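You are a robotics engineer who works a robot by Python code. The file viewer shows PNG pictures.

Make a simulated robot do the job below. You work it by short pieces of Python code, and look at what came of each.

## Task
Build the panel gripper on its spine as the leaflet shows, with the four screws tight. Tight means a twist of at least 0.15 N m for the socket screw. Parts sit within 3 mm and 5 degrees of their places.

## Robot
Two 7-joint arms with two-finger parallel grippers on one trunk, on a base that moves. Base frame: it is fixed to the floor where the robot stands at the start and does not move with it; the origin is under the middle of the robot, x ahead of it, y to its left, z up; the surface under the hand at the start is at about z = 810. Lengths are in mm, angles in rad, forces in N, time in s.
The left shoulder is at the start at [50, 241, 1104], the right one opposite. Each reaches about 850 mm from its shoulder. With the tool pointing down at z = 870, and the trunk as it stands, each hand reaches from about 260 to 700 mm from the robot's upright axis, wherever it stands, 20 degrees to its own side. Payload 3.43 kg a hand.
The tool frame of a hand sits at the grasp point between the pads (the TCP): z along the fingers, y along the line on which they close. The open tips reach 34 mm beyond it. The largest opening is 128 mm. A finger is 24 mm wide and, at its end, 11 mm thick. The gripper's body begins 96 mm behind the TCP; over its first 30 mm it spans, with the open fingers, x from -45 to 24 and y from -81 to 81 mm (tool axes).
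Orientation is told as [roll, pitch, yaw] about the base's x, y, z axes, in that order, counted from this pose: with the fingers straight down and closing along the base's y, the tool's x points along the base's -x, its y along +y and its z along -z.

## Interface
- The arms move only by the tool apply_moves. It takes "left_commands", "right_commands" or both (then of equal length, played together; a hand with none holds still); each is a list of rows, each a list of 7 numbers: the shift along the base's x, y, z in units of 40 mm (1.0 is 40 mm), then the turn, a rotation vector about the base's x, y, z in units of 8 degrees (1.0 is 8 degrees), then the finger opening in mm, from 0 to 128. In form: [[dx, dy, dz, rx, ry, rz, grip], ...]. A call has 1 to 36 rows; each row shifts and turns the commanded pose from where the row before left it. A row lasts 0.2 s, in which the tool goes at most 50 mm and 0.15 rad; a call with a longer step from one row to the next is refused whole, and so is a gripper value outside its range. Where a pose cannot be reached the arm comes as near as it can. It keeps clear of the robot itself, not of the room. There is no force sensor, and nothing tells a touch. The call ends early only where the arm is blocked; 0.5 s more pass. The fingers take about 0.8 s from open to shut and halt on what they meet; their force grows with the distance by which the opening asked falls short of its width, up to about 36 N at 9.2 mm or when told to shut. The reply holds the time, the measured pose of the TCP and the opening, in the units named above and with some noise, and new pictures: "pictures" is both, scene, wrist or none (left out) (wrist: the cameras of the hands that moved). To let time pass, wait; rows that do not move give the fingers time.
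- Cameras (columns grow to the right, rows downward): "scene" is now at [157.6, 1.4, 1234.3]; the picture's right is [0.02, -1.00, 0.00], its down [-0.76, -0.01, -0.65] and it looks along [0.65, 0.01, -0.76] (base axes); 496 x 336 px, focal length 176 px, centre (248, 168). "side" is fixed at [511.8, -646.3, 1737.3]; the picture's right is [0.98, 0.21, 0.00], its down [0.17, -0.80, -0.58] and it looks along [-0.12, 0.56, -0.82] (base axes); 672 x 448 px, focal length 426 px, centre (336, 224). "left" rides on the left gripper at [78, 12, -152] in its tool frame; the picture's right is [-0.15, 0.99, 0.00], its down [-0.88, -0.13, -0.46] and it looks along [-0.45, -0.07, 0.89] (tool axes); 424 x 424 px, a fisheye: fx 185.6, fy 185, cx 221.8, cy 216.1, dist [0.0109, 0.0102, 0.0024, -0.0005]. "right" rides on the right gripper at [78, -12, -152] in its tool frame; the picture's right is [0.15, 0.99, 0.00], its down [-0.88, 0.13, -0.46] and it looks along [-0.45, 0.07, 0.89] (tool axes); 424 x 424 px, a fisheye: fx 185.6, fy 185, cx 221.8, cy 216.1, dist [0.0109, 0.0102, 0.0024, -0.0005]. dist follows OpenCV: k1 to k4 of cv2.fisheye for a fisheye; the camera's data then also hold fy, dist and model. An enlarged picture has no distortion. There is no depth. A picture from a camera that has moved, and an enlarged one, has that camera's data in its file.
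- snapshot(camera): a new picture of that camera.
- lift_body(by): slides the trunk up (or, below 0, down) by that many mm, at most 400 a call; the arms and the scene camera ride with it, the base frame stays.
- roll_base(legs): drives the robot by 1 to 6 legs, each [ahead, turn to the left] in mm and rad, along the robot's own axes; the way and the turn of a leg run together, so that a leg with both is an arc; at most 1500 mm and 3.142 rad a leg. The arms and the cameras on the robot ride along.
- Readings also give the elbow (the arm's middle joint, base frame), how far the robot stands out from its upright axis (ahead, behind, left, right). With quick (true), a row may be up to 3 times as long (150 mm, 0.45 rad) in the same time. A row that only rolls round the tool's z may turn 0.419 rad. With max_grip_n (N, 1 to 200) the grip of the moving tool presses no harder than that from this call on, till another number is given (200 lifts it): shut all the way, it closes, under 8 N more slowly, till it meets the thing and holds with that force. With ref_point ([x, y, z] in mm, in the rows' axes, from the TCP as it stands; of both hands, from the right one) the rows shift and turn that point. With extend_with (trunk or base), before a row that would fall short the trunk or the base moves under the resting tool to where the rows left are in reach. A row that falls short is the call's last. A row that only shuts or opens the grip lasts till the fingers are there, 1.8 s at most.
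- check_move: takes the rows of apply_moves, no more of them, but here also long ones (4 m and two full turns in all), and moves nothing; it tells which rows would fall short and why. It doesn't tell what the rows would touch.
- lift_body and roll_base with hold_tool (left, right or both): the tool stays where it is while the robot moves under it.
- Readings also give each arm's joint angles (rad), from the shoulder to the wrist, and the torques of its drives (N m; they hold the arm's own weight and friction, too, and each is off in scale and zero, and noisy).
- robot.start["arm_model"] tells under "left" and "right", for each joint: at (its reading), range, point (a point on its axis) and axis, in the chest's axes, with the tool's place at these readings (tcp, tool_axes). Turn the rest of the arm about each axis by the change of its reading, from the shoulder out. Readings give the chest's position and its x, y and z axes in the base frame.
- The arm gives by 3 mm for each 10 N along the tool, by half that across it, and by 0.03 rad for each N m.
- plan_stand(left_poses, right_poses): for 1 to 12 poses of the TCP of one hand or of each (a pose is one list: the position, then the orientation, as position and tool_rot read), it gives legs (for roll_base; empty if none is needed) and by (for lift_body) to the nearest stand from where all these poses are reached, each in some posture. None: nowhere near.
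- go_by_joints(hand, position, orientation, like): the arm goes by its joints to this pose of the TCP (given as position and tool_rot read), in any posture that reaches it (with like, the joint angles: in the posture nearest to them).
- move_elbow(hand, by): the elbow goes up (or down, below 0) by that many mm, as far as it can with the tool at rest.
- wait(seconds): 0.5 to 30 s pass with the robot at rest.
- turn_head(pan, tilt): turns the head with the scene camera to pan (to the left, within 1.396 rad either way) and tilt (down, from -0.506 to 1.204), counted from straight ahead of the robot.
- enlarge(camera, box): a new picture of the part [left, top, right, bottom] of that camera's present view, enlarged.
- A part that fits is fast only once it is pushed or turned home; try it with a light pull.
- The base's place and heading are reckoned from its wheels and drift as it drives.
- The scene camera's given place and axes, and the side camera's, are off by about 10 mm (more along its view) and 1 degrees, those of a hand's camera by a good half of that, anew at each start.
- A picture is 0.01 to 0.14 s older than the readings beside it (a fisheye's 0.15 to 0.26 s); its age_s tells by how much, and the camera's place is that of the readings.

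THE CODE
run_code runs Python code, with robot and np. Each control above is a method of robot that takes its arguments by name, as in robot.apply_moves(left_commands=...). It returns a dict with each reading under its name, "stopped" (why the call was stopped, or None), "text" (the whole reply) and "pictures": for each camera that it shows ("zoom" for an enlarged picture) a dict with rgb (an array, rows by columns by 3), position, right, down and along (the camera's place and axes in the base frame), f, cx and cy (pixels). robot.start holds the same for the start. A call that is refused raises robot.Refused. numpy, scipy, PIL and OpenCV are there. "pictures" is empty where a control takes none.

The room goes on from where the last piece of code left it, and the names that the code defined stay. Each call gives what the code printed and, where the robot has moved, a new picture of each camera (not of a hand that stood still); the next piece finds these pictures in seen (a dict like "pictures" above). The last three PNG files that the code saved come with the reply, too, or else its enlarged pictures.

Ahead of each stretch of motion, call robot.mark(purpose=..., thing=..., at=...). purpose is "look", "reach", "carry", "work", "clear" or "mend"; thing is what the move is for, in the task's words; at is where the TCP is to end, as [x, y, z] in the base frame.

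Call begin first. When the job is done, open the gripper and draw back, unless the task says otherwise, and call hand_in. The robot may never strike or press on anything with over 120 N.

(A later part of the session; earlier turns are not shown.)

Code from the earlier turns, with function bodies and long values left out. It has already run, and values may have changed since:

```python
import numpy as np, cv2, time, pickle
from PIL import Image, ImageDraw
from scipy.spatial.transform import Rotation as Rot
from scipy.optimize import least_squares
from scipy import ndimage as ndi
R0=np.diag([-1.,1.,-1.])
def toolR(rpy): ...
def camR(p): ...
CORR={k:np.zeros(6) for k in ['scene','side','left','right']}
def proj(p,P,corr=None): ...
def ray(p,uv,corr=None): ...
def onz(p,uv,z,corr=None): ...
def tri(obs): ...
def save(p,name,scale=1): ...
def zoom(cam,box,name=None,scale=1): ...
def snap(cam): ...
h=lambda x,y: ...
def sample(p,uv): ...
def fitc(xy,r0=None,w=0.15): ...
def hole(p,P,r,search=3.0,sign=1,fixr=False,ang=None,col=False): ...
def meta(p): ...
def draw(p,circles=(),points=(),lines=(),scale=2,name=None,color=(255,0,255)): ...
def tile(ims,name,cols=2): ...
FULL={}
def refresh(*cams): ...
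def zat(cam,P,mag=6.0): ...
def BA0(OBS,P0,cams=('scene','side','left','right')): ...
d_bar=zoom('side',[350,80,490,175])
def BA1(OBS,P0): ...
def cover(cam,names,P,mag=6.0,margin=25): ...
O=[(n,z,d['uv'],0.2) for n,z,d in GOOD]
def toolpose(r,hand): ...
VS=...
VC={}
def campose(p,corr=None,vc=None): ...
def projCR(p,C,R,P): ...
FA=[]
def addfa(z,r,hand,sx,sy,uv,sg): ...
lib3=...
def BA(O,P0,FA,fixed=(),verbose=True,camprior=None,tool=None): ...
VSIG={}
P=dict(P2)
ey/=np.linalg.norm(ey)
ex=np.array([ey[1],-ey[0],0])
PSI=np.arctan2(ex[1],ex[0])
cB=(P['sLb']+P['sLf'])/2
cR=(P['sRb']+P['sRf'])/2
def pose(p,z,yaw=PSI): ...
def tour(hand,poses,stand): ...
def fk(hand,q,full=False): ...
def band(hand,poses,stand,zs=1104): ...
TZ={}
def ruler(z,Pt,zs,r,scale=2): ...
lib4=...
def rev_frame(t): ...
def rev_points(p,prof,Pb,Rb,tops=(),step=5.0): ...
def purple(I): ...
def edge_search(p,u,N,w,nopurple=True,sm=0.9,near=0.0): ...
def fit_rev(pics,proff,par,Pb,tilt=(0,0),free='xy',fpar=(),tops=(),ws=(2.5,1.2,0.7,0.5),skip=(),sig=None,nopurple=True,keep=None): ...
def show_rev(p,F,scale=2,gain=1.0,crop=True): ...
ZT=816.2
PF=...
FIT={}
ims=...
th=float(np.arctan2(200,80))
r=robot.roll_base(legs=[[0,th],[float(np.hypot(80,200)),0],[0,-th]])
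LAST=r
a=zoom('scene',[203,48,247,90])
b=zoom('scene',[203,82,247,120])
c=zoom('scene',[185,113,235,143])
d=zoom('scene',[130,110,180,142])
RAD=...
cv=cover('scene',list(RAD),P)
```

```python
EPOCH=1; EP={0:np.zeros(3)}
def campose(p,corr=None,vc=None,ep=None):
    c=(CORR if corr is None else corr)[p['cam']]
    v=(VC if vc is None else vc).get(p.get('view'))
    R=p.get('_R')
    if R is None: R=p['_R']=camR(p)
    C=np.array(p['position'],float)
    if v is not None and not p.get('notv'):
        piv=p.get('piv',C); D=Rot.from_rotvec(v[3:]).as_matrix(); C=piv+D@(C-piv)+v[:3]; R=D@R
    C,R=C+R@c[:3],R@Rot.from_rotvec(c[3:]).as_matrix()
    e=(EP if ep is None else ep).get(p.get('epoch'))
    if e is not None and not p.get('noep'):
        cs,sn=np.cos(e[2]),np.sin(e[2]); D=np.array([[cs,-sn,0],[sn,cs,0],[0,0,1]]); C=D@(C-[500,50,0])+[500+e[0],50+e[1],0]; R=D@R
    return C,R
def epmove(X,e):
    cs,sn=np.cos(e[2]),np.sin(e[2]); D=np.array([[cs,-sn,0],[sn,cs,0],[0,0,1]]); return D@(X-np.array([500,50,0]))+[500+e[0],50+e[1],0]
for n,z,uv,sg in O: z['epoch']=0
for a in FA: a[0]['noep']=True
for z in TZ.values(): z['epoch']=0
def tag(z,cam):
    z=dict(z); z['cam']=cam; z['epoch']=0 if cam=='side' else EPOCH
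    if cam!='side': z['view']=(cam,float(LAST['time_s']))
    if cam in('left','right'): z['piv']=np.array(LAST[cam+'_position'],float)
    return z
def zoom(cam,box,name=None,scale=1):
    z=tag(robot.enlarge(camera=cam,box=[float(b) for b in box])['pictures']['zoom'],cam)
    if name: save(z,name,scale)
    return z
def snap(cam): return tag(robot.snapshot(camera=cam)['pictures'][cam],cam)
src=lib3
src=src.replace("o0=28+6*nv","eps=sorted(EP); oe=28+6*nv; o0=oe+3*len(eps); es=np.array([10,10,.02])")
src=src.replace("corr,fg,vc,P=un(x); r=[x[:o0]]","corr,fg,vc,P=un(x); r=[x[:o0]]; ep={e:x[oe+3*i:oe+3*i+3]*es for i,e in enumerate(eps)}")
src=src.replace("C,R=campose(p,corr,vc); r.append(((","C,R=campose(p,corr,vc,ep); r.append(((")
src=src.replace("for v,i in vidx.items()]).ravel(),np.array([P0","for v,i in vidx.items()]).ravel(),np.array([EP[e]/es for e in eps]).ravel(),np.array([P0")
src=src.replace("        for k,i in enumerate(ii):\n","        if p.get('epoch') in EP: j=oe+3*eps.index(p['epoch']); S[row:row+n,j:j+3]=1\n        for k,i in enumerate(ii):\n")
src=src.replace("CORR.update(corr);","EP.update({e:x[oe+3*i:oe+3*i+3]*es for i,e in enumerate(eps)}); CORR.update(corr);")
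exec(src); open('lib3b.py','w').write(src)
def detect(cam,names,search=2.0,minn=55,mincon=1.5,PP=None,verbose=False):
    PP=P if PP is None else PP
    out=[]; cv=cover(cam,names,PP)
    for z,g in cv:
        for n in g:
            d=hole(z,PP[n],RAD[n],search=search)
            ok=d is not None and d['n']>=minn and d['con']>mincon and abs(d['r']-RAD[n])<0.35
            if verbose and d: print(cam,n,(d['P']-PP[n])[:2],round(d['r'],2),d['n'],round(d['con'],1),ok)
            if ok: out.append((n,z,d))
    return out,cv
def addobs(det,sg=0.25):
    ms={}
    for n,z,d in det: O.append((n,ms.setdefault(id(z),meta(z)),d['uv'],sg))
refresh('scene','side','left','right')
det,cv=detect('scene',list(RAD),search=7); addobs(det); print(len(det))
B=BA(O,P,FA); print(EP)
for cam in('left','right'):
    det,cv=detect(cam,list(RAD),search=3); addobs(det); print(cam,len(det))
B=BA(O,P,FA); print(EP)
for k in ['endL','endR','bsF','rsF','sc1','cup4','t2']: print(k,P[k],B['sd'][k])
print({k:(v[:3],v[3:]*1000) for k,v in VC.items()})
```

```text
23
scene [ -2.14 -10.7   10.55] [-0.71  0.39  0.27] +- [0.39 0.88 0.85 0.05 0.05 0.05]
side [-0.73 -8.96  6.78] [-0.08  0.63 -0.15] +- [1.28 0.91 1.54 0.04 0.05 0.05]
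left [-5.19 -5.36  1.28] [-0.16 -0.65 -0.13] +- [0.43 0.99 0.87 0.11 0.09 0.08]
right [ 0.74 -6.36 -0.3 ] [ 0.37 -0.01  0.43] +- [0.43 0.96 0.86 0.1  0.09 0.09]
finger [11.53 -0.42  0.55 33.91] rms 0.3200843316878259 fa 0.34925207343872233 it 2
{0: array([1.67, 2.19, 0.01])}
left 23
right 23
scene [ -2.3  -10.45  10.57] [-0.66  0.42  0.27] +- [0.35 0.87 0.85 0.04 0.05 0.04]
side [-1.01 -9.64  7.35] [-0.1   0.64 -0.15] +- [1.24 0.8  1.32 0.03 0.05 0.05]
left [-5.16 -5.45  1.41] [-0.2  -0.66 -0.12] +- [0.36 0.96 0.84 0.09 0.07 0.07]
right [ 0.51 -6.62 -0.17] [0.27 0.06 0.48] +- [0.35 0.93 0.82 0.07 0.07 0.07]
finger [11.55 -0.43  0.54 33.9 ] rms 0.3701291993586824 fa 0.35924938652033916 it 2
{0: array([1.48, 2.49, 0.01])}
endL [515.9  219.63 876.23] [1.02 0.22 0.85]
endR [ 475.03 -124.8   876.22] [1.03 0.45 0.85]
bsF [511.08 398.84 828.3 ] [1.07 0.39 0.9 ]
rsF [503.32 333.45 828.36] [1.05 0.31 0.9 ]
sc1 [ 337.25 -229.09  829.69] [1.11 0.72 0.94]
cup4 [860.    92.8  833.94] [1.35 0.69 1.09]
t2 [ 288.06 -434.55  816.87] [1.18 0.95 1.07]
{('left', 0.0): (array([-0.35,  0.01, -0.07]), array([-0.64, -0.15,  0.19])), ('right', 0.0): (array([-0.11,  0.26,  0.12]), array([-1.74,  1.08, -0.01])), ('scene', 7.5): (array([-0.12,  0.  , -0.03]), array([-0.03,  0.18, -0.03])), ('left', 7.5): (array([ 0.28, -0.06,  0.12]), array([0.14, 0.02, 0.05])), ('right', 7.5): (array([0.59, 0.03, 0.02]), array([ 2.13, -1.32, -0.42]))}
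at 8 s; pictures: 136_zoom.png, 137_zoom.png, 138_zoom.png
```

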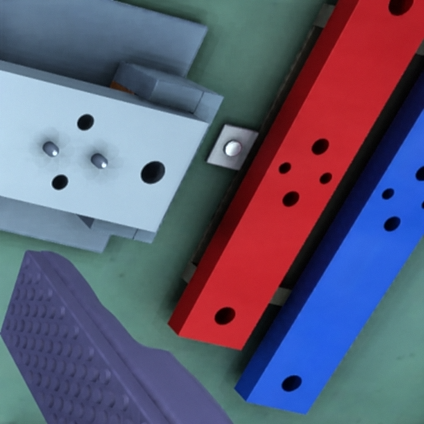

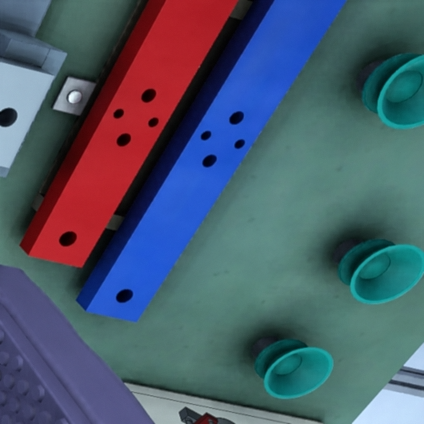

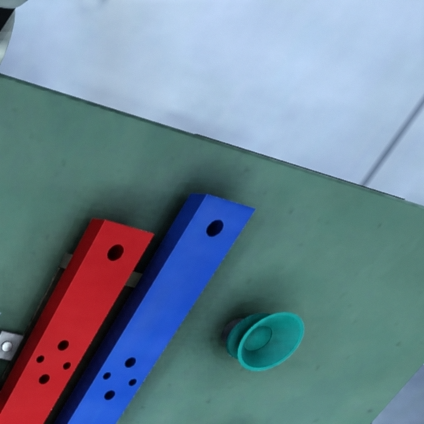

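```python
lib5=r'''
def Rz(a): return Rot.from_euler('z',a).as_matrix()
def yawR(a): return Rz(a)@R0
def blendpath(pts,blend):
    pts=[np.array(p,float) for p in pts]; out=[pts[0]]
    for i in range(1,len(pts)-1):
        a,b,c=pts[i-1],pts[i],pts[i+1]; la=np.linalg.norm(b-a); lc=np.linalg.norm(c-b); bl=blend[i-1] if np.ndim(blend) else blend
        if la<1e-6 or lc<1e-6: continue
        da=min(bl,la*(0.5 if i>1 else 0.7)); dc=min(bl*1.5,lc*(0.5 if i<len(pts)-2 else 0.7))
        if i==len(pts)-2 and i>1: da,dc=min(bl*1.5,la*0.5),min(bl,lc*0.7)
        A=b+(a-b)/la*da; Cc=b+(c-b)/lc*dc
        for t in np.linspace(0,1,15): out.append((1-t)**2*A+2*t*(1-t)*b+t*t*Cc)
    out.append(pts[-1]); out=np.array(out); s=np.r_[0,np.cumsum(np.linalg.norm(np.diff(out,axis=0),axis=1))]
    return out,s
def profile(n):
    t=(np.arange(n)+.5); k=max(1.,min(3.0,n/2.5)); v=np.minimum(1,np.minimum((t+.15)/k,(n-t+.15)/(k*1.15))); return np.r_[0,np.cumsum(v)/v.sum()]
def plan(hand,pts,R=None,grip=None,v=42,blend=45,rot=(0,1),gspan=(0,1),n=None,dyaw=None,wmax=0.135):
    c=CMD[hand]; path,s=blendpath([c['p']]+list(pts),blend); L=s[-1]
    rv=np.zeros(3) if R is None else Rot.from_matrix(R@c['R'].T).as_rotvec()
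    if dyaw is not None: rv=np.array([0,0,dyaw])
    g1=c['g'] if grip is None else grip
    def mk(n):
        u=profile(n); X=np.stack([np.interp(u*L,s,path[:,k]) for k in range(3)],-1) if L>1e-6 else np.tile(c['p'],(n+1,1))
        ur=np.clip((u-rot[0])/(rot[1]-rot[0]),0,1); ug=np.clip((u-gspan[0])/(gspan[1]-gspan[0]),0,1)
        return np.diff(X,axis=0),np.diff(ur)[:,None]*rv,np.where(ug[1:]>0,g1,c['g'])
    if n is None:
        for n in range(1,200):
            d,w,g=mk(n)
            if np.linalg.norm(d,axis=1).max()<=v and np.linalg.norm(w,axis=1).max()<=wmax and (n>=3 or L<v*0.3): break
    d,w,g=mk(n)
    return [[*map(float,d[i]/40),*map(float,np.degrees(w[i])/8),float(g[i])] for i in range(n)]
def commit(hand,rows):
    c=CMD[hand]
    for r in rows: c['p']=c['p']+np.array(r[:3])*40; c['R']=Rot.from_rotvec(np.radians(np.array(r[3:6])*8)).as_matrix()@c['R']; c['g']=r[6]
def report(r,hand):
    T,R=toolpose(r,hand); c=CMD[hand]; e=T-c['p']; w=Rot.from_matrix(R@c['R'].T).as_rotvec()*1000
    print(f"t={r['time_s']} {hand} at {T} rot {r[hand+'_tool_rot']} err {e} mrad {w.round(0)} w={r[hand+'_width']} chestz={r['chest position'][2]}",'STOPPED '+str(r['stopped']) if r['stopped'] else '')
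    LOG.append((hand,r['time_s'],T,c['p'].copy(),w,np.array(r[hand+'_joint angles']),np.array(r[hand+'_joint torques']),r[hand+'_width']))
def run(left=None,right=None,check=False,quiet=False,**kw):
    global LAST
    rows={h_:x for h_,x in(('left',left),('right',right)) if x is not None}; n=max(len(x) for x in rows.values())
    for h_ in rows: rows[h_]=list(rows[h_])+[[0,0,0,0,0,0,rows[h_][-1][6]]]*(n-len(rows[h_]))
    if check:
        t=robot.check_move(**{h_+'_commands':x[:36] for h_,x in rows.items()})['text']
        if 'short' in t and 'no row' not in t: print('CHECK:',t); raise RuntimeError('would fall short')
    for k in range(0,n,36):
        r=robot.apply_moves(**{h_+'_commands':x[k:k+36] for h_,x in rows.items()},**kw); LAST=r
        for h_,x in rows.items(): commit(h_,x[k:k+36])
        if r['stopped'] or 'short' in r['text']:
            print(r['text']); raise RuntimeError('stopped')
    if not quiet:
        for h_ in rows: report(r,h_)
    return r
def grip(hand,g,**kw): return run(**{hand:[[0,0,0,0,0,0,float(g)]]},**kw)
def mark(purpose,thing,at): robot.mark(purpose=purpose,thing=thing,at=[float(round(x,1)) for x in at])
def up(p,z): return np.array([p[0],p[1],z],float)
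'''
open('lib5.py','w').write(lib5); exec(lib5); LOG=[]
CMD={h_:dict(p=np.array(LAST[h_+'_position'],float),R=yawR(-0.0176),g=128.) for h_ in('left','right')}
def barframe(k):
    c=np.mean([P[k+n] for n in('sF','sB','dL','dR')],axis=0); d=P[k+'B']-P[k+'F']; return c,np.arctan2(d[1],d[0])
cb,yb=barframe('b'); cr,yr=barframe('r'); print(cb,np.degrees(yb),cr,np.degrees(yr))
def spine():
    global ex,ey,PSI,cB,cR,ZS
    ey=(P['endL']-P['endR']); ey[2]=0; ey/=np.linalg.norm(ey); ex=np.array([ey[1],-ey[0],0]); PSI=np.arctan2(ex[1],ex[0]); cB=(P['sLb']+P['sLf'])/2; cR=(P['sRb']+P['sRf'])/2; ZS=cB[2]
spine(); print(np.degrees(PSI),cB,cR)
hov=up(cb,cb[2]+34+25)
rows=plan('left',[up(cb,hov[2]+60),hov],R=yawR(yb),grip=56,blend=60,rot=(0,.8))
print(len(rows)); print(robot.check_move(left_commands=rows)['text'])
```

```text
[526.9  396.94 828.31] -6.781362016129011 [519.13 331.59 828.35] -6.766844943857705
-6.766099654339918 [510.73 176.05 876.21] [480.2  -81.25 876.23]
11
every row is in reach
at 8 s; pictures: scene, side
```

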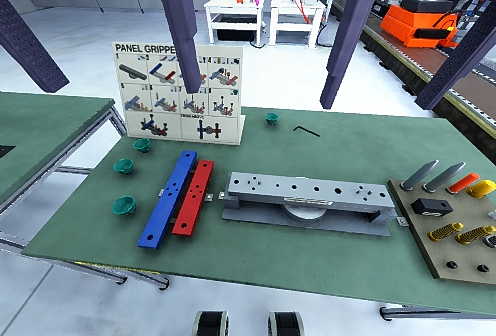

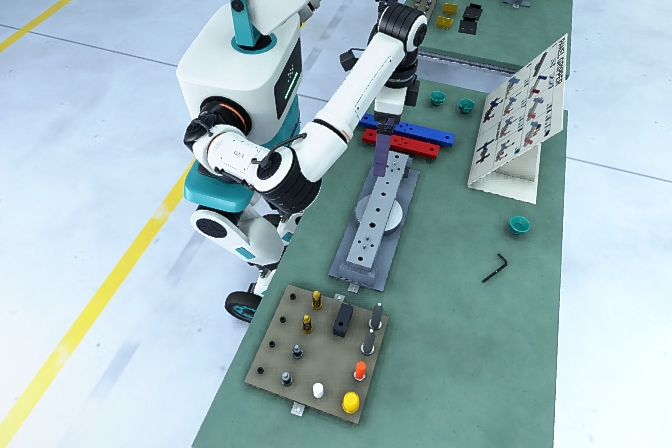

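```python
mark('reach','blue bar',up(cb,cb[2]+34-12))
r=run(left=rows); print(r['text'])
refresh('left','scene')
det,cv=detect('left',list(RAD),search=3,verbose=True); addobs(det)
B=BA(O,P,FA); print(VC['left',LAST['time_s']]*[1,1,1,1000,1000,1000])
cb,yb=barframe('b'); print(cb,np.degrees(yb))
z=zat('left',cb,3.5); save(z,'a.png',2)
```

```text
t=10.1 left at [528.1 396.2 887.9] rot [0.003, -0.002, -0.115] err [ 1.2  -0.74  0.59] mrad [ 3. -2.  3.] w=56.2 chestz=1103.3 
time_s: 10.1
left_position: [528.1, 396.2, 887.9]
left_tool_rot: [0.003, -0.002, -0.115]
left_width: 56.2
left_joint angles: [1.803, 0.834, -1.796, 1.895, 1.7, -1.473, 0.941]
left_joint torques: [12.64, 0.21, 6.09, -0.96, -0.06, 0.0, 0.18]
left_elbow: [363.5, 645.6, 1150.1]
right_position: [488.9, 11.4, 1131.7]
right_tool_rot: [0.0, -0.001, -0.019]
right_width: 128.2
right_joint angles: [2.075, 0.639, -1.379, 1.628, -1.096, 2.012, -2.004]
right_joint torques: [13.74, -1.82, 4.01, -2.07, -0.02, -0.11, 0.01]
right_elbow: [354.5, -222.7, 1231.2]
left joints allow a turn about the tool's z of: [3.84, -2.094]
trunk travel left (down, up): [-275.0, 126.0]
robot x, y, heading: [84.8, 193.0, -0.021]
stands out: [484.0, 280.0, 524.0, 477.0]
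chest position: [87.0, 193.5, 1103.3]
chest axes: [[0.9998, -0.0179, 0.0], [0.0179, 0.9998, 0.0], [0.0, 0.0, 1.0]]
head pan, tilt: [0.016, 0.859]
left sRb [0.77 4.58] 4.12 42 1.3 False
left yel [0.2  4.41] 7.73 40 1.9 False
left org [0.12 3.75] 5.32 46 1.8 False
left v2 [-0.05  3.43] 5.11 39 1.9 False
left v1 [0.03 2.97] 3.58 40 1.9 False
left sLf [0.09 1.97] 3.96 72 8.3 True
left sLb [-0.23  1.93] 3.95 72 6.7 True
left endL [0.   1.31] 5.93 72 7.4 True
left rF [1.1  0.01] 6.22 72 4.8 True
left rdR [0.36 0.06] 3.37 72 6.7 True
left rsF [ 0.46 -0.02] 4.64 72 6.6 True
left rsB [ 0.25 -0.06] 4.64 72 6.5 True
left rdL [ 0.41 -0.15] 3.37 72 6.5 True
left rB [-2.08  0.49] 6.68 25 1.0 False
left bB [-0.54 -0.73] 6.14 72 6.4 True
left bF [ 1.3  -0.49] 6.18 72 5.2 True
left bdR [ 0.48 -0.48] 3.39 72 6.8 True
left bsF [ 0.62 -0.6 ] 4.65 72 5.5 True
left bsB [ 0.39 -0.61] 4.66 72 6.8 True
left bdL [ 0.55 -0.68] 3.4 72 6.0 True
scene [ -2.57 -10.12  10.39] [-0.65  0.46  0.3 ] +- [0.31 0.86 0.84 0.03 0.04 0.04]
side [-1.56 -9.65  6.07] [-0.12  0.67 -0.12] +- [1.17 0.73 1.11 0.03 0.04 0.05]
left [-4.87 -5.97  0.87] [-0.26 -0.72 -0.13] +- [0.32 0.91 0.81 0.06 0.06 0.06]
right [ 0.58 -6.92 -0.46] [0.26 0.03 0.51] +- [0.34 0.92 0.82 0.07 0.07 0.07]
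finger [11.58 -0.11  0.61 33.91] rms 0.36728960223890095 fa 0.43552930489729 it 2
[-0.4   0.64  0.74 -0.98 -0.12  1.26]
[527.2  397.   827.73] -6.823581954819332
at 10 s; pictures: scene, left, side, a.png
```

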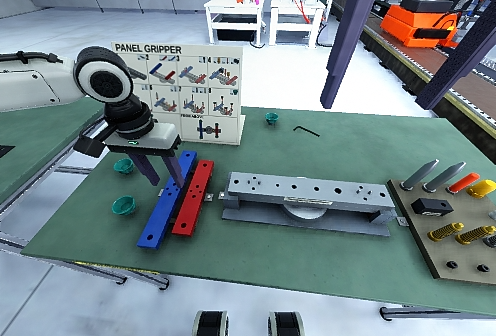

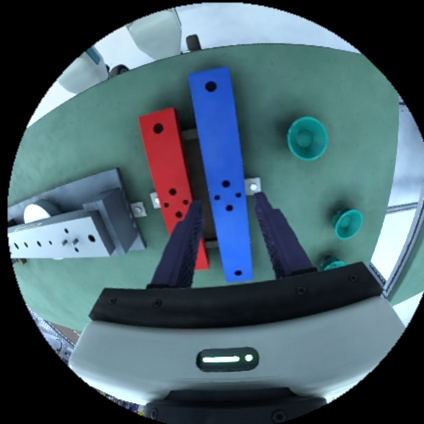

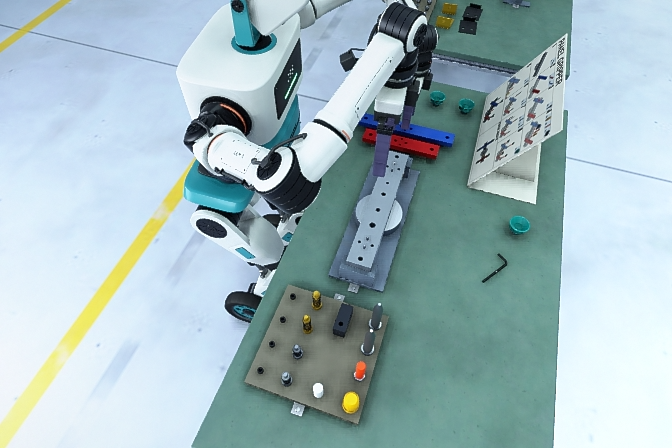

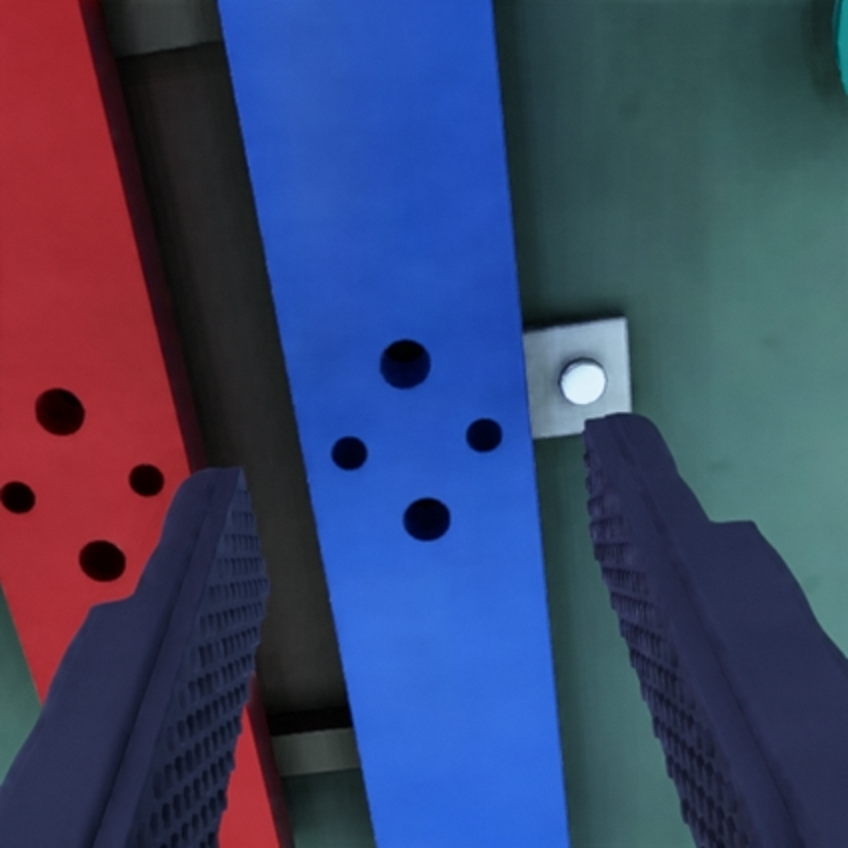

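```python
lib6=r'''
def truepose(hand,r=None):
    r=LAST if r is None else r
    T,R=toolpose(r,hand); v=VC.get((hand,float(r['time_s'])),np.zeros(6))
    return T+v[:3],Rot.from_rotvec(v[3:]).as_matrix()@R
def pnp(det,PP=None,sig=None,verbose=True):
    PP=P if PP is None else PP
    view=det[0][1]['view']; sg=VS[view[0]]*1.5 if sig is None else np.array(sig)
    def f(x):
        vc={view:x*sg}; return np.concatenate([x]+[(proj1(z,PP[n],vc)-d['uv'])/0.3 for n,z,d in det])
    s=least_squares(f,np.zeros(6),loss='soft_l1',f_scale=2); VC[view]=s.x*sg
    sd=np.sqrt(np.diag(np.linalg.inv(s.jac.T@s.jac)))*sg
    if verbose: print('pnp',view,len(det),VC[view]*[1,1,1,1e3,1e3,1e3],'sd',sd[:3],'rms px',round(0.3*np.sqrt(np.mean(s.fun[6:]**2)),2))
def proj1(z,X,vc):
    C,R=campose(z,None,vc); return projCR(z,C,R,np.asarray(X))
def setbias(hand):
    T,R=truepose(hand); c=CMD[hand]; BIAS[hand]=(T-c['p'],R@c['R'].T)
    print('bias',hand,BIAS[hand][0],Rot.from_matrix(BIAS[hand][1]).as_rotvec()*1000)
def aim(hand,pts,R=None,**kw):
    b,Rb=BIAS[hand]
    return plan(hand,[np.array(p)-b for p in pts],R=None if R is None else Rb.T@R,**kw)
def viewdeg(cam,X):
    C,R=campose(FULL[cam]); q=(np.asarray(X)-C)@R; return np.degrees(np.arctan2(np.hypot(q[0],q[1]),q[2]))
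'''
open('lib6.py','w').write(lib6); exec(lib6)
BIAS={h_:(np.zeros(3),np.eye(3)) for h_ in('left','right')}
setbias('left')
rows=aim('left',[up(cb,cb[2]+22)],R=yawR(yb),v=16)
r=run(left=rows+[[0,0,0,0,0,0,0]])
print(r['left_joint torques'])
refresh('left')
BN=['bF','bB','bsF','bsB','bdL','bdR']
det,cv=detect('left',list(RAD),search=2,verbose=True)
pnp([d for d in det if d[0] not in BN]); T,R=truepose('left'); print(T)
for n,z,d in det:
    if n in BN: print(n,(onz(z,d['uv'],P[n][2])-P[n]))
z=zat('left',cb,3.5); save(z,'a.png',2)
```

```text
bias left [ 0.8  -0.1   1.33] [ 1.76 -2.45  4.62]
t=12.4 left at [529.2 398.  847.3] rot [-0.002, 0.007, -0.121] err [ 2.8  0.9 -1.1] mrad [1. 5. 3.] w=43.6 chestz=1103.3 
[13.1, 0.33, 6.09, -0.85, -0.08, -0.2, 0.15]
left org [ 0.96 -3.73] 5.88 58 3.0 True
left v2 [ 1.12 -3.3 ] 5.89 62 3.4 True
left v1 [ 1.16 -3.03] 3.91 60 3.3 True
left sLf [ 0.97 -2.25] 3.88 62 3.6 True
left sLb [ 1.34 -2.34] 3.85 65 3.1 True
left endL [ 0.99 -1.83] 6.06 72 7.3 True
left rF [ 0.38 -0.68] 6.31 72 4.9 True
left rdR [ 0.82 -0.83] 3.42 72 7.0 True
left rsF [ 0.71 -0.74] 4.71 72 7.0 True
left rsB [ 0.9  -0.81] 4.72 72 6.6 True
left rdL [ 0.83 -0.73] 3.43 72 6.5 True
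left rB [1.61 3.2 ] 5.79 26 0.5 False
left bF [0.34 0.61] 6.24 72 4.8 True
left bdR [1.09 0.41] 3.53 70 4.4 True
left bsF [0.87 0.44] 4.74 72 4.3 True
left bsB [1.14 0.39] 4.77 72 6.5 True
left bdL [1.04 0.38] 3.49 72 4.9 True
left bB [ 0.77 -1.66] 6.41 27 0.1 False
pnp ('left', 12.4) 11 [-0.41  0.34 -0.74  1.07  1.2  -0.62] sd [0.08 0.05 0.12] rms px 0.1
[528.79 398.34 846.56]
bF [0.08 1.06 0.  ]
bdR [0.3  0.91 0.  ]
bsF [0.17 0.88 0.  ]
bsB [0.27 0.83 0.  ]
bdL [0.26 0.76 0.  ]
at 12 s; pictures: scene, left, side, a.png
```

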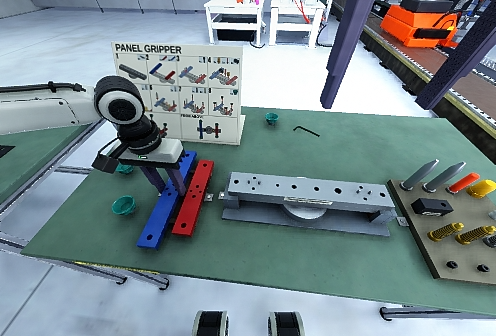

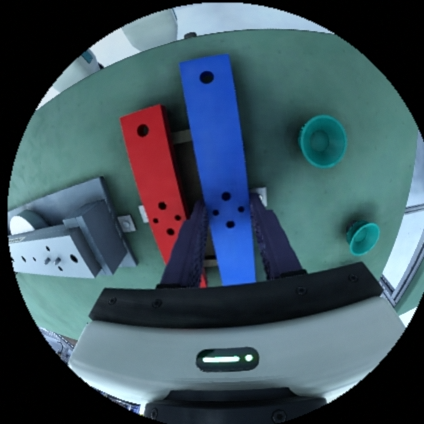

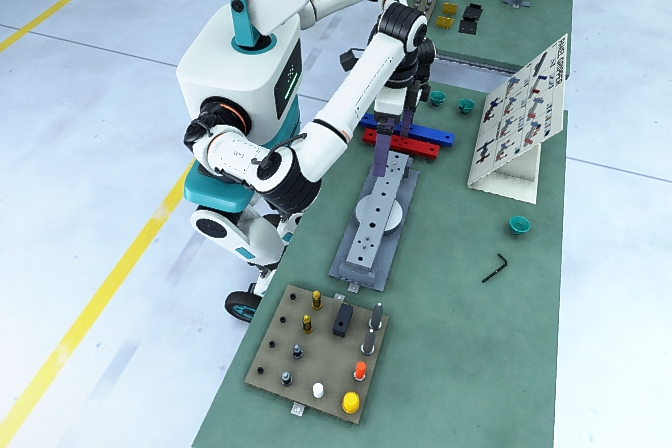

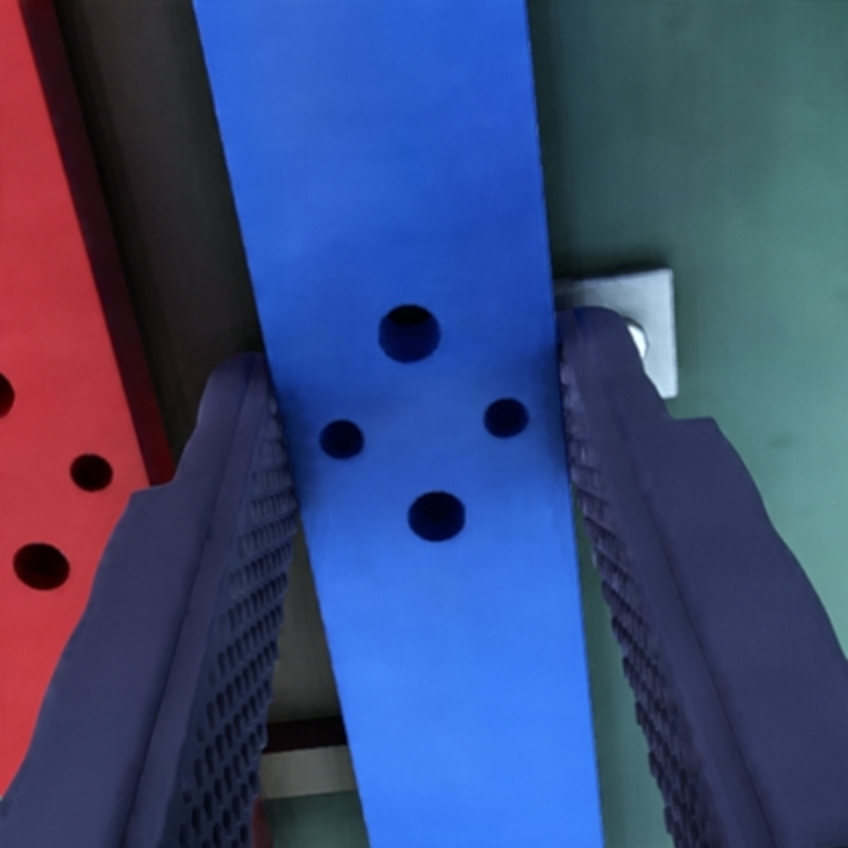

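```python
T,R=truepose('left')
BAR={'b':{n:P[n]-cb for n in BN},'r':{'r'+n[1:]:P['r'+n[1:]]-barframe('r')[0] for n in BN}}
BARY={'b':yb,'r':barframe('r')[1]}
for k in BAR:
    for n in BAR[k]: BAR[k][n]=Rz(-BARY[k])@BAR[k][n]; BAR[k][n][2]=0
print(BAR)
def fitbar(k,det,c0,R0_,sig=(3,3,3,.02,.02,.02)):
    sg=np.array(sig)
    def f(x):
        c=c0+x[:3]*sg[:3]; Rb=Rot.from_rotvec(x[3:]*sg[3:]).as_matrix()@R0_
        return np.concatenate([x]+[(proj(z,c+Rb@BAR[k][n])-d['uv'])/0.3 for n,z,d in det if n in BAR[k]])
    s=least_squares(f,np.zeros(6),loss='soft_l1',f_scale=2); x=s.x
    c=c0+x[:3]*sg[:3]; Rb=Rot.from_rotvec(x[3:]*sg[3:]).as_matrix()@R0_
    print('bar',c,np.degrees(Rot.from_matrix(Rb).as_euler('xyz')),'n',len(s.fun[6:])//2,'rms',round(0.3*np.sqrt(np.mean(s.fun[6:]**2)),2)); return c,Rb
c,Rb=fitbar('b',det,cb,Rz(yb),sig=(3,3,.2,.002,.002,.02))
HELD=(R.T@(c-T),R.T@Rb); print(HELD[0])
def tcp_for(c,Rb):
    R=Rb@HELD[1].T; return c-R@HELD[0],R
TH=15.5
Tt,Rt=tcp_for(up(cB,ZS+TH+19),Rz(PSI))
BIAS['left']=(np.array([1.5,.5,0]),BIAS['left'][1])
mark('carry','blue bar',Tt-[0,0,19])
rows=aim('left',[up(T,Tt[2]+25),up(Tt,Tt[2]+25),Tt],R=Rt,v=36,blend=55)
r=run(left=rows,check=True)
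refresh('left','scene')
SP=['endL','endR','org','v2','v1','yel','sLb','sLf','sRb','sRf']; RN=['rF','rB','rsF','rsB','rdL','rdR']
def near(cam,names,PP=None,deg=62): return [n for n in names if viewdeg(cam,(P if PP is None else PP)[n])<deg]
det,cv=detect('left',near('left',SP+RN),search=2.5,verbose=True); pnp(det); T,R=truepose('left')
c0=T+R@HELD[0]; Rb0=R@HELD[1]; PB={n:c0+Rb0@v for n,v in BAR['b'].items()}
d1,cv1=detect('left',BN,PP=PB,verbose=True); d2,cv2_=detect('scene',BN,PP=PB,verbose=True)
fitbar('b',d1,c0,Rb0); fitbar('b',d2,c0,Rb0); c,Rb=fitbar('b',d1+d2,c0,Rb0); print(c0,'target',cB,np.degrees(PSI))
tile([draw(zat('left',c,2.5),scale=2),draw(zat('scene',c,4),scale=2)],'a.png')
```

```text
{'b': {'bF': array([-129.68,    0.01,    0.  ]), 'bB': array([129.72,   0.01,   0.  ]), 'bsF': array([-15.96,  -0.  ,   0.  ]), 'bsB': array([15.96, -0.02,  0.  ]), 'bdL': array([-0.  , 12.99,  0.  ]), 'bdR': array([  0.01, -12.97,   0.  ])}, 'r': {'rF': array([-94.72,   0.04,   0.  ]), 'rB': array([94.84,  0.04,  0.  ]), 'rsF': array([-15.95,  -0.01,   0.  ]), 'rsB': array([15.97, -0.  ,  0.  ]), 'rdL': array([-0.01, 12.96,  0.  ]), 'rdR': array([ -0.  , -12.96,   0.  ])}}
bar [527.35 397.87 827.94] [-0.01  0.03 -6.91] n 5 rms 0.29
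[ 1.21 -0.62 18.63]
t=15.1 left at [511.7 176.5 931. ] rot [-0.002, 0.007, -0.121] err [1.05 0.47 1.66] mrad [ 1. -3.  3.] w=43.6 chestz=1102.0 
left endR [-0.37  2.06] 5.91 72 6.9 True
left sRf [-0.16  1.68] 3.95 72 7.6 True
left sRb [-0.5   1.64] 3.93 72 6.7 True
left yel [-0.31  1.07] 7.9 72 6.8 True
left org [-0.39  0.61] 6.01 72 10.7 True
left v2 [-0.31  0.05] 6.01 72 10.6 True
left v1 [-0.25 -0.34] 4.08 72 10.0 True
left sLf [-2.08  1.82] 4.7 29 0.1 False
left sLb [-0.33 -2.09] 4.17 28 0.1 False
left endL [-0.23 -1.39] 6.03 61 8.5 True
left rdR [ 0.18 -2.23] 3.32 72 5.3 True
left rsB [ 0.05 -2.3 ] 4.63 72 4.8 True
left rsF [ 0.31 -2.29] 4.62 72 4.6 True
left rdL [ 0.18 -2.45] 3.34 72 5.1 True
left rB [-0.7  -2.39] 6.16 72 4.5 True
left rF [ 0.93 -2.25] 6.16 72 4.2 True
pnp ('left', 15.1) 14 [-0.56  1.11  2.11  0.28  0.45  1.85] sd [0.07 0.05 0.04] rms px 0.09
left bF [ 0.33 -0.49] 6.26 72 4.7 True
left bdR [-0.37 -0.29] 3.46 72 5.0 True
left bsF [-0.38 -0.47] 4.68 72 5.6 True
left bsB [-0.47 -0.44] 4.66 64 7.2 True
left bdL [-0.42 -0.58] 3.4 72 5.8 True
left bB [1.82 0.41] 6.73 27 0.1 False
scene bF [-1.23  0.02] 6.28 72 5.8 True
scene bdL [-2.87 -0.23] 3.41 72 5.7 True
scene bsF [-2.7   0.03] 4.67 72 6.8 True
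scene bsB [-3.09 -0.03] 4.69 72 7.6 True
scene bdR [-2.89  0.16] 3.45 72 5.6 True
scene bB [ 1.25 -2.61] 5.84 36 0.1 False
bar [509.73 176.58 913.59] [-0.08 -0.12 -6.78] n 5 rms 0.23
bar [509.83 176.89 910.67] [-0.01  0.09 -6.86] n 5 rms 0.06
bar [509.57 176.66 913.65] [-0.17 -0.49 -6.79] n 10 rms 2.05
[509.73 177.12 914.49] target [510.73 176.05 876.21] -6.766099654339918
at 15 s; pictures: scene, left, side, a.png
```

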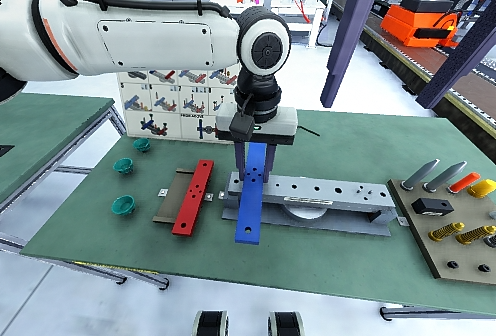

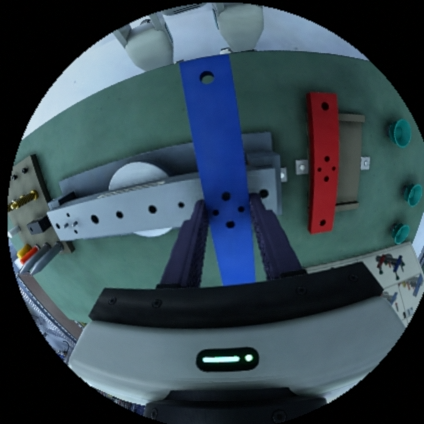

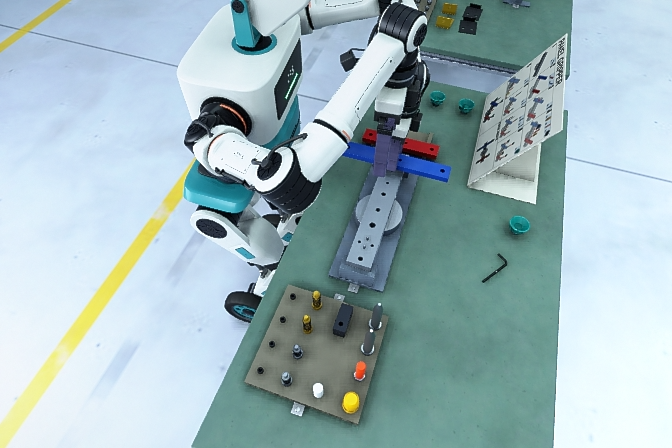

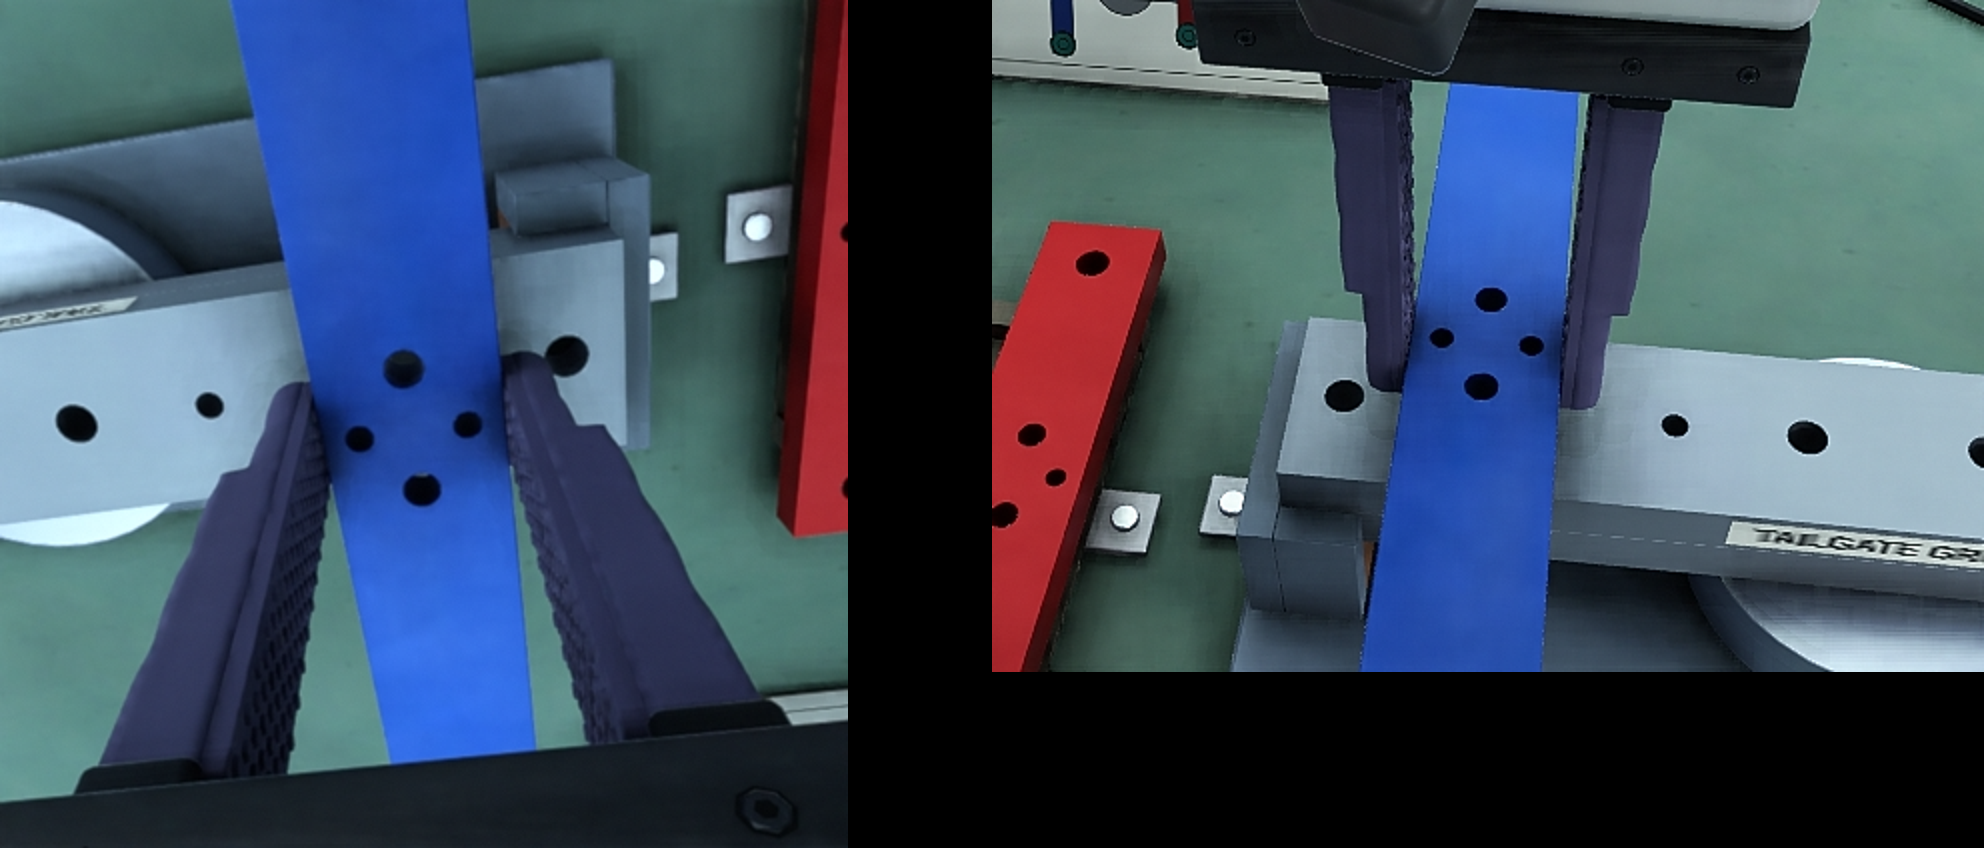

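```python
print(FULL['left']['position'],FULL['left']['age_s'],FULL['scene']['position'],FULL['scene']['age_s'])
refresh('left','scene'); print(FULL['left']['position'],FULL['left']['age_s'],FULL['scene']['position'])
det,cv=detect('left',near('left',['endL','v1','v2','org','yel','rsF','rB','rF']),search=2.5); pnp(det)
LAST=robot.wait(seconds=0.5); report(LAST,'left')
refresh('left','scene'); print(FULL['left']['position'],FULL['left']['age_s'],FULL['scene']['position'])
det,cv=detect('left',near('left',SP+RN),search=2.5); pnp(det); T,R=truepose('left'); print(T)
ds,cv=detect('scene',SP+RN,search=2.5); pnp(ds,sig=[1,1,1,.002,.002,.002])
c0=T+R@HELD[0]; Rb0=R@HELD[1]; PB={n:c0+Rb0@v for n,v in BAR['b'].items()}
d1,cv1=detect('left',BN,PP=PB); d2,cv2_=detect('scene',BN,PP=PB)
fitbar('b',d1,c0,Rb0); fitbar('b',d2,c0,Rb0); c,Rb=fitbar('b',d1+d2,c0,Rb0); print(c0,'target',cB,np.degrees(PSI))
save(d2[0][1],'a.png')
```

```text
[ 437.7  196.4 1084.1] 0.163 [ 245.1  192.2 1232.3] 0.021
[ 437.7  196.4 1084.1] 0.163 [ 245.1  192.2 1232.3]
pnp ('left', 15.1) 8 [-0.58  1.07  2.13  0.51  0.35  1.9 ] sd [0.08 0.07 0.06] rms px 0.15
t=15.6 left at [511.6 176.6 931.4] rot [-0.002, 0.007, -0.121] err [0.95 0.57 2.06] mrad [ 1. -3.  3.] w=43.6 chestz=1102.0 
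[ 437.7  196.6 1084.5] 0.172 [ 245.   192.1 1232.4]
pnp ('left', 15.6) 14 [-0.48  1.18 -1.33 -0.1  -0.47  0.9 ] sd [0.07 0.05 0.04] rms px 0.12
[511.12 177.78 930.07]
pnp ('scene', 15.6) 14 [-0.22 -0.17 -0.19 -0.07 -0.03  0.05] sd [0.4  0.3  0.29] rms px 0.04
bar [509.82 176.73 910.63] [-0.13 -0.13 -6.85] n 5 rms 0.24
bar [509.72 176.79 910.86] [-0.06 -0.04 -6.91] n 5 rms 0.02
bar [509.83 176.74 910.64] [-0.13 -0.1  -6.87] n 10 rms 0.23
[509.72 177.28 911.45] target [510.73 176.05 876.21] -6.766099654339918
at 16 s; pictures: scene, side, a.png
```

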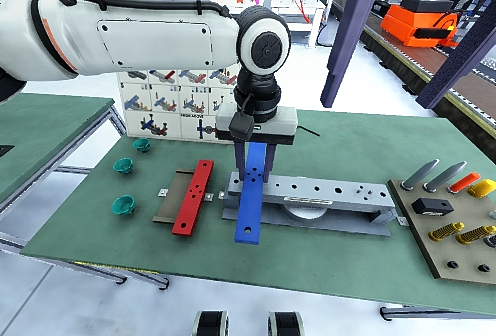

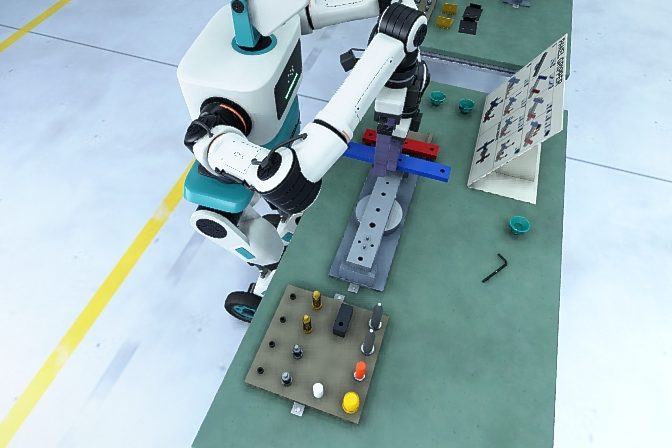

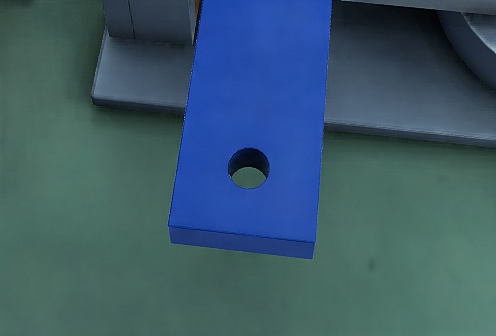

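```python
VSIG[('left',10.1)]=np.array([1.5,1.5,3,.003,.003,.003])
addobs(det); addobs(ds); B=BA(O,P,FA); spine(); print(cB,{k:v*[1,1,1,1e3,1e3,1e3] for k,v in VC.items() if k[0]=='left'})
T,R=truepose('left'); c,Rb=fitbar('b',d1+d2,c0,Rb0); HELD=(R.T@(c-T),R.T@Rb); print(HELD[0]); setbias('left')
def hold(hand,n=1): return [[0,0,0,0,0,0,CMD[hand]['g']]]*n
def settle(rows,n=2): return list(rows)+[[0,0,0,0,0,0,rows[-1][6]]]*n
Tt,Rt=tcp_for(up(cB,ZS+TH-0.7),Rz(PSI))
rows=aim('left',[Tt+[0,0,13.5],Tt],R=Rt,v=5,blend=3,rot=(0,.3))
r=run(left=settle(rows,1)); print(r['left_joint torques'])
refresh('left','scene')
det,cv=detect('left',near('left',SP+RN),search=2.5); pnp(det); T,R=truepose('left'); print(T)
c0=T+R@HELD[0]; Rb0=R@HELD[1]; PB={n:c0+Rb0@v for n,v in BAR['b'].items()}
d1,cv1=detect('left',BN,PP=PB); d2,cv2_=detect('scene',BN,PP=PB)
fitbar('b',d1,c0,Rb0); fitbar('b',d2,c0,Rb0); print(c0,'target',cB,np.degrees(PSI))
tile([draw(zat('left',c0,3.5),scale=2),draw(zat('scene',c0,6),scale=2)],'a.png')
```

```text
scene [-2.44 -9.92 10.34] [-0.62  0.45  0.29] +- [0.33 0.85 0.83 0.03 0.04 0.04]
side [ -2.05 -10.06   7.28] [-0.12  0.68 -0.14] +- [1.18 0.73 1.15 0.03 0.04 0.05]
left [-4.98 -6.48  1.3 ] [-0.3  -0.7  -0.13] +- [0.31 0.91 0.8  0.06 0.06 0.06]
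right [ 0.68 -7.23 -0.47] [0.24 0.03 0.5 ] +- [0.34 0.91 0.82 0.07 0.07 0.07]
finger [11.54  0.18  0.52 33.9 ] rms 0.3614167157312981 fa 0.4482303824778464 it 2
[510.51 175.88 876.34] {('left', 0.0): array([-0.28, -0.14,  0.  , -0.19,  0.15, -0.33]), ('left', 7.5): array([ 0.37, -0.26,  0.15,  0.49, -0.04, -0.53]), ('left', 10.1): array([-0.5 ,  0.25,  1.76, -0.85, -0.  ,  1.51]), ('left', 12.4): array([-0.41,  0.34, -0.74,  1.07,  1.2 , -0.62]), ('left', 15.1): array([-0.58,  1.07,  2.13,  0.51,  0.35,  1.9 ]), ('left', 15.6): array([-0.48,  1.13, -0.44, -0.12, -0.06,  0.89])}
bar [509.69 176.69 910.92] [-0.15 -0.   -6.87] n 10 rms 0.3
[ 1.15 -1.16 20.05]
bias left [0.47 1.7  1.63] [ 0.4  -3.21  3.66]
t=17.3 left at [512.5 175.6 911.2] rot [-0.002, 0.004, -0.122] err [1.04 0.44 1.64] mrad [-2. -6.  1.] w=43.6 chestz=1103.3 
[14.95, 1.62, 6.12, -2.03, -0.1, -0.23, 0.1]
pnp ('left', 17.3) 14 [-0.02  0.35  0.2   0.03  2.04  2.  ] sd [0.05 0.04 0.04] rms px 0.05
[512.48 175.95 911.4 ]
bar [510.53 176.05 892.07] [-0.3  -0.2  -6.87] n 5 rms 0.3
bar [511.11 176.2  891.49] [-0.06 -0.23 -6.9 ] n 5 rms 0.05
[511.07 174.9  891.36] target [510.51 175.88 876.34] -6.809157314551599
at 17 s; pictures: scene, left, side, a.png
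```

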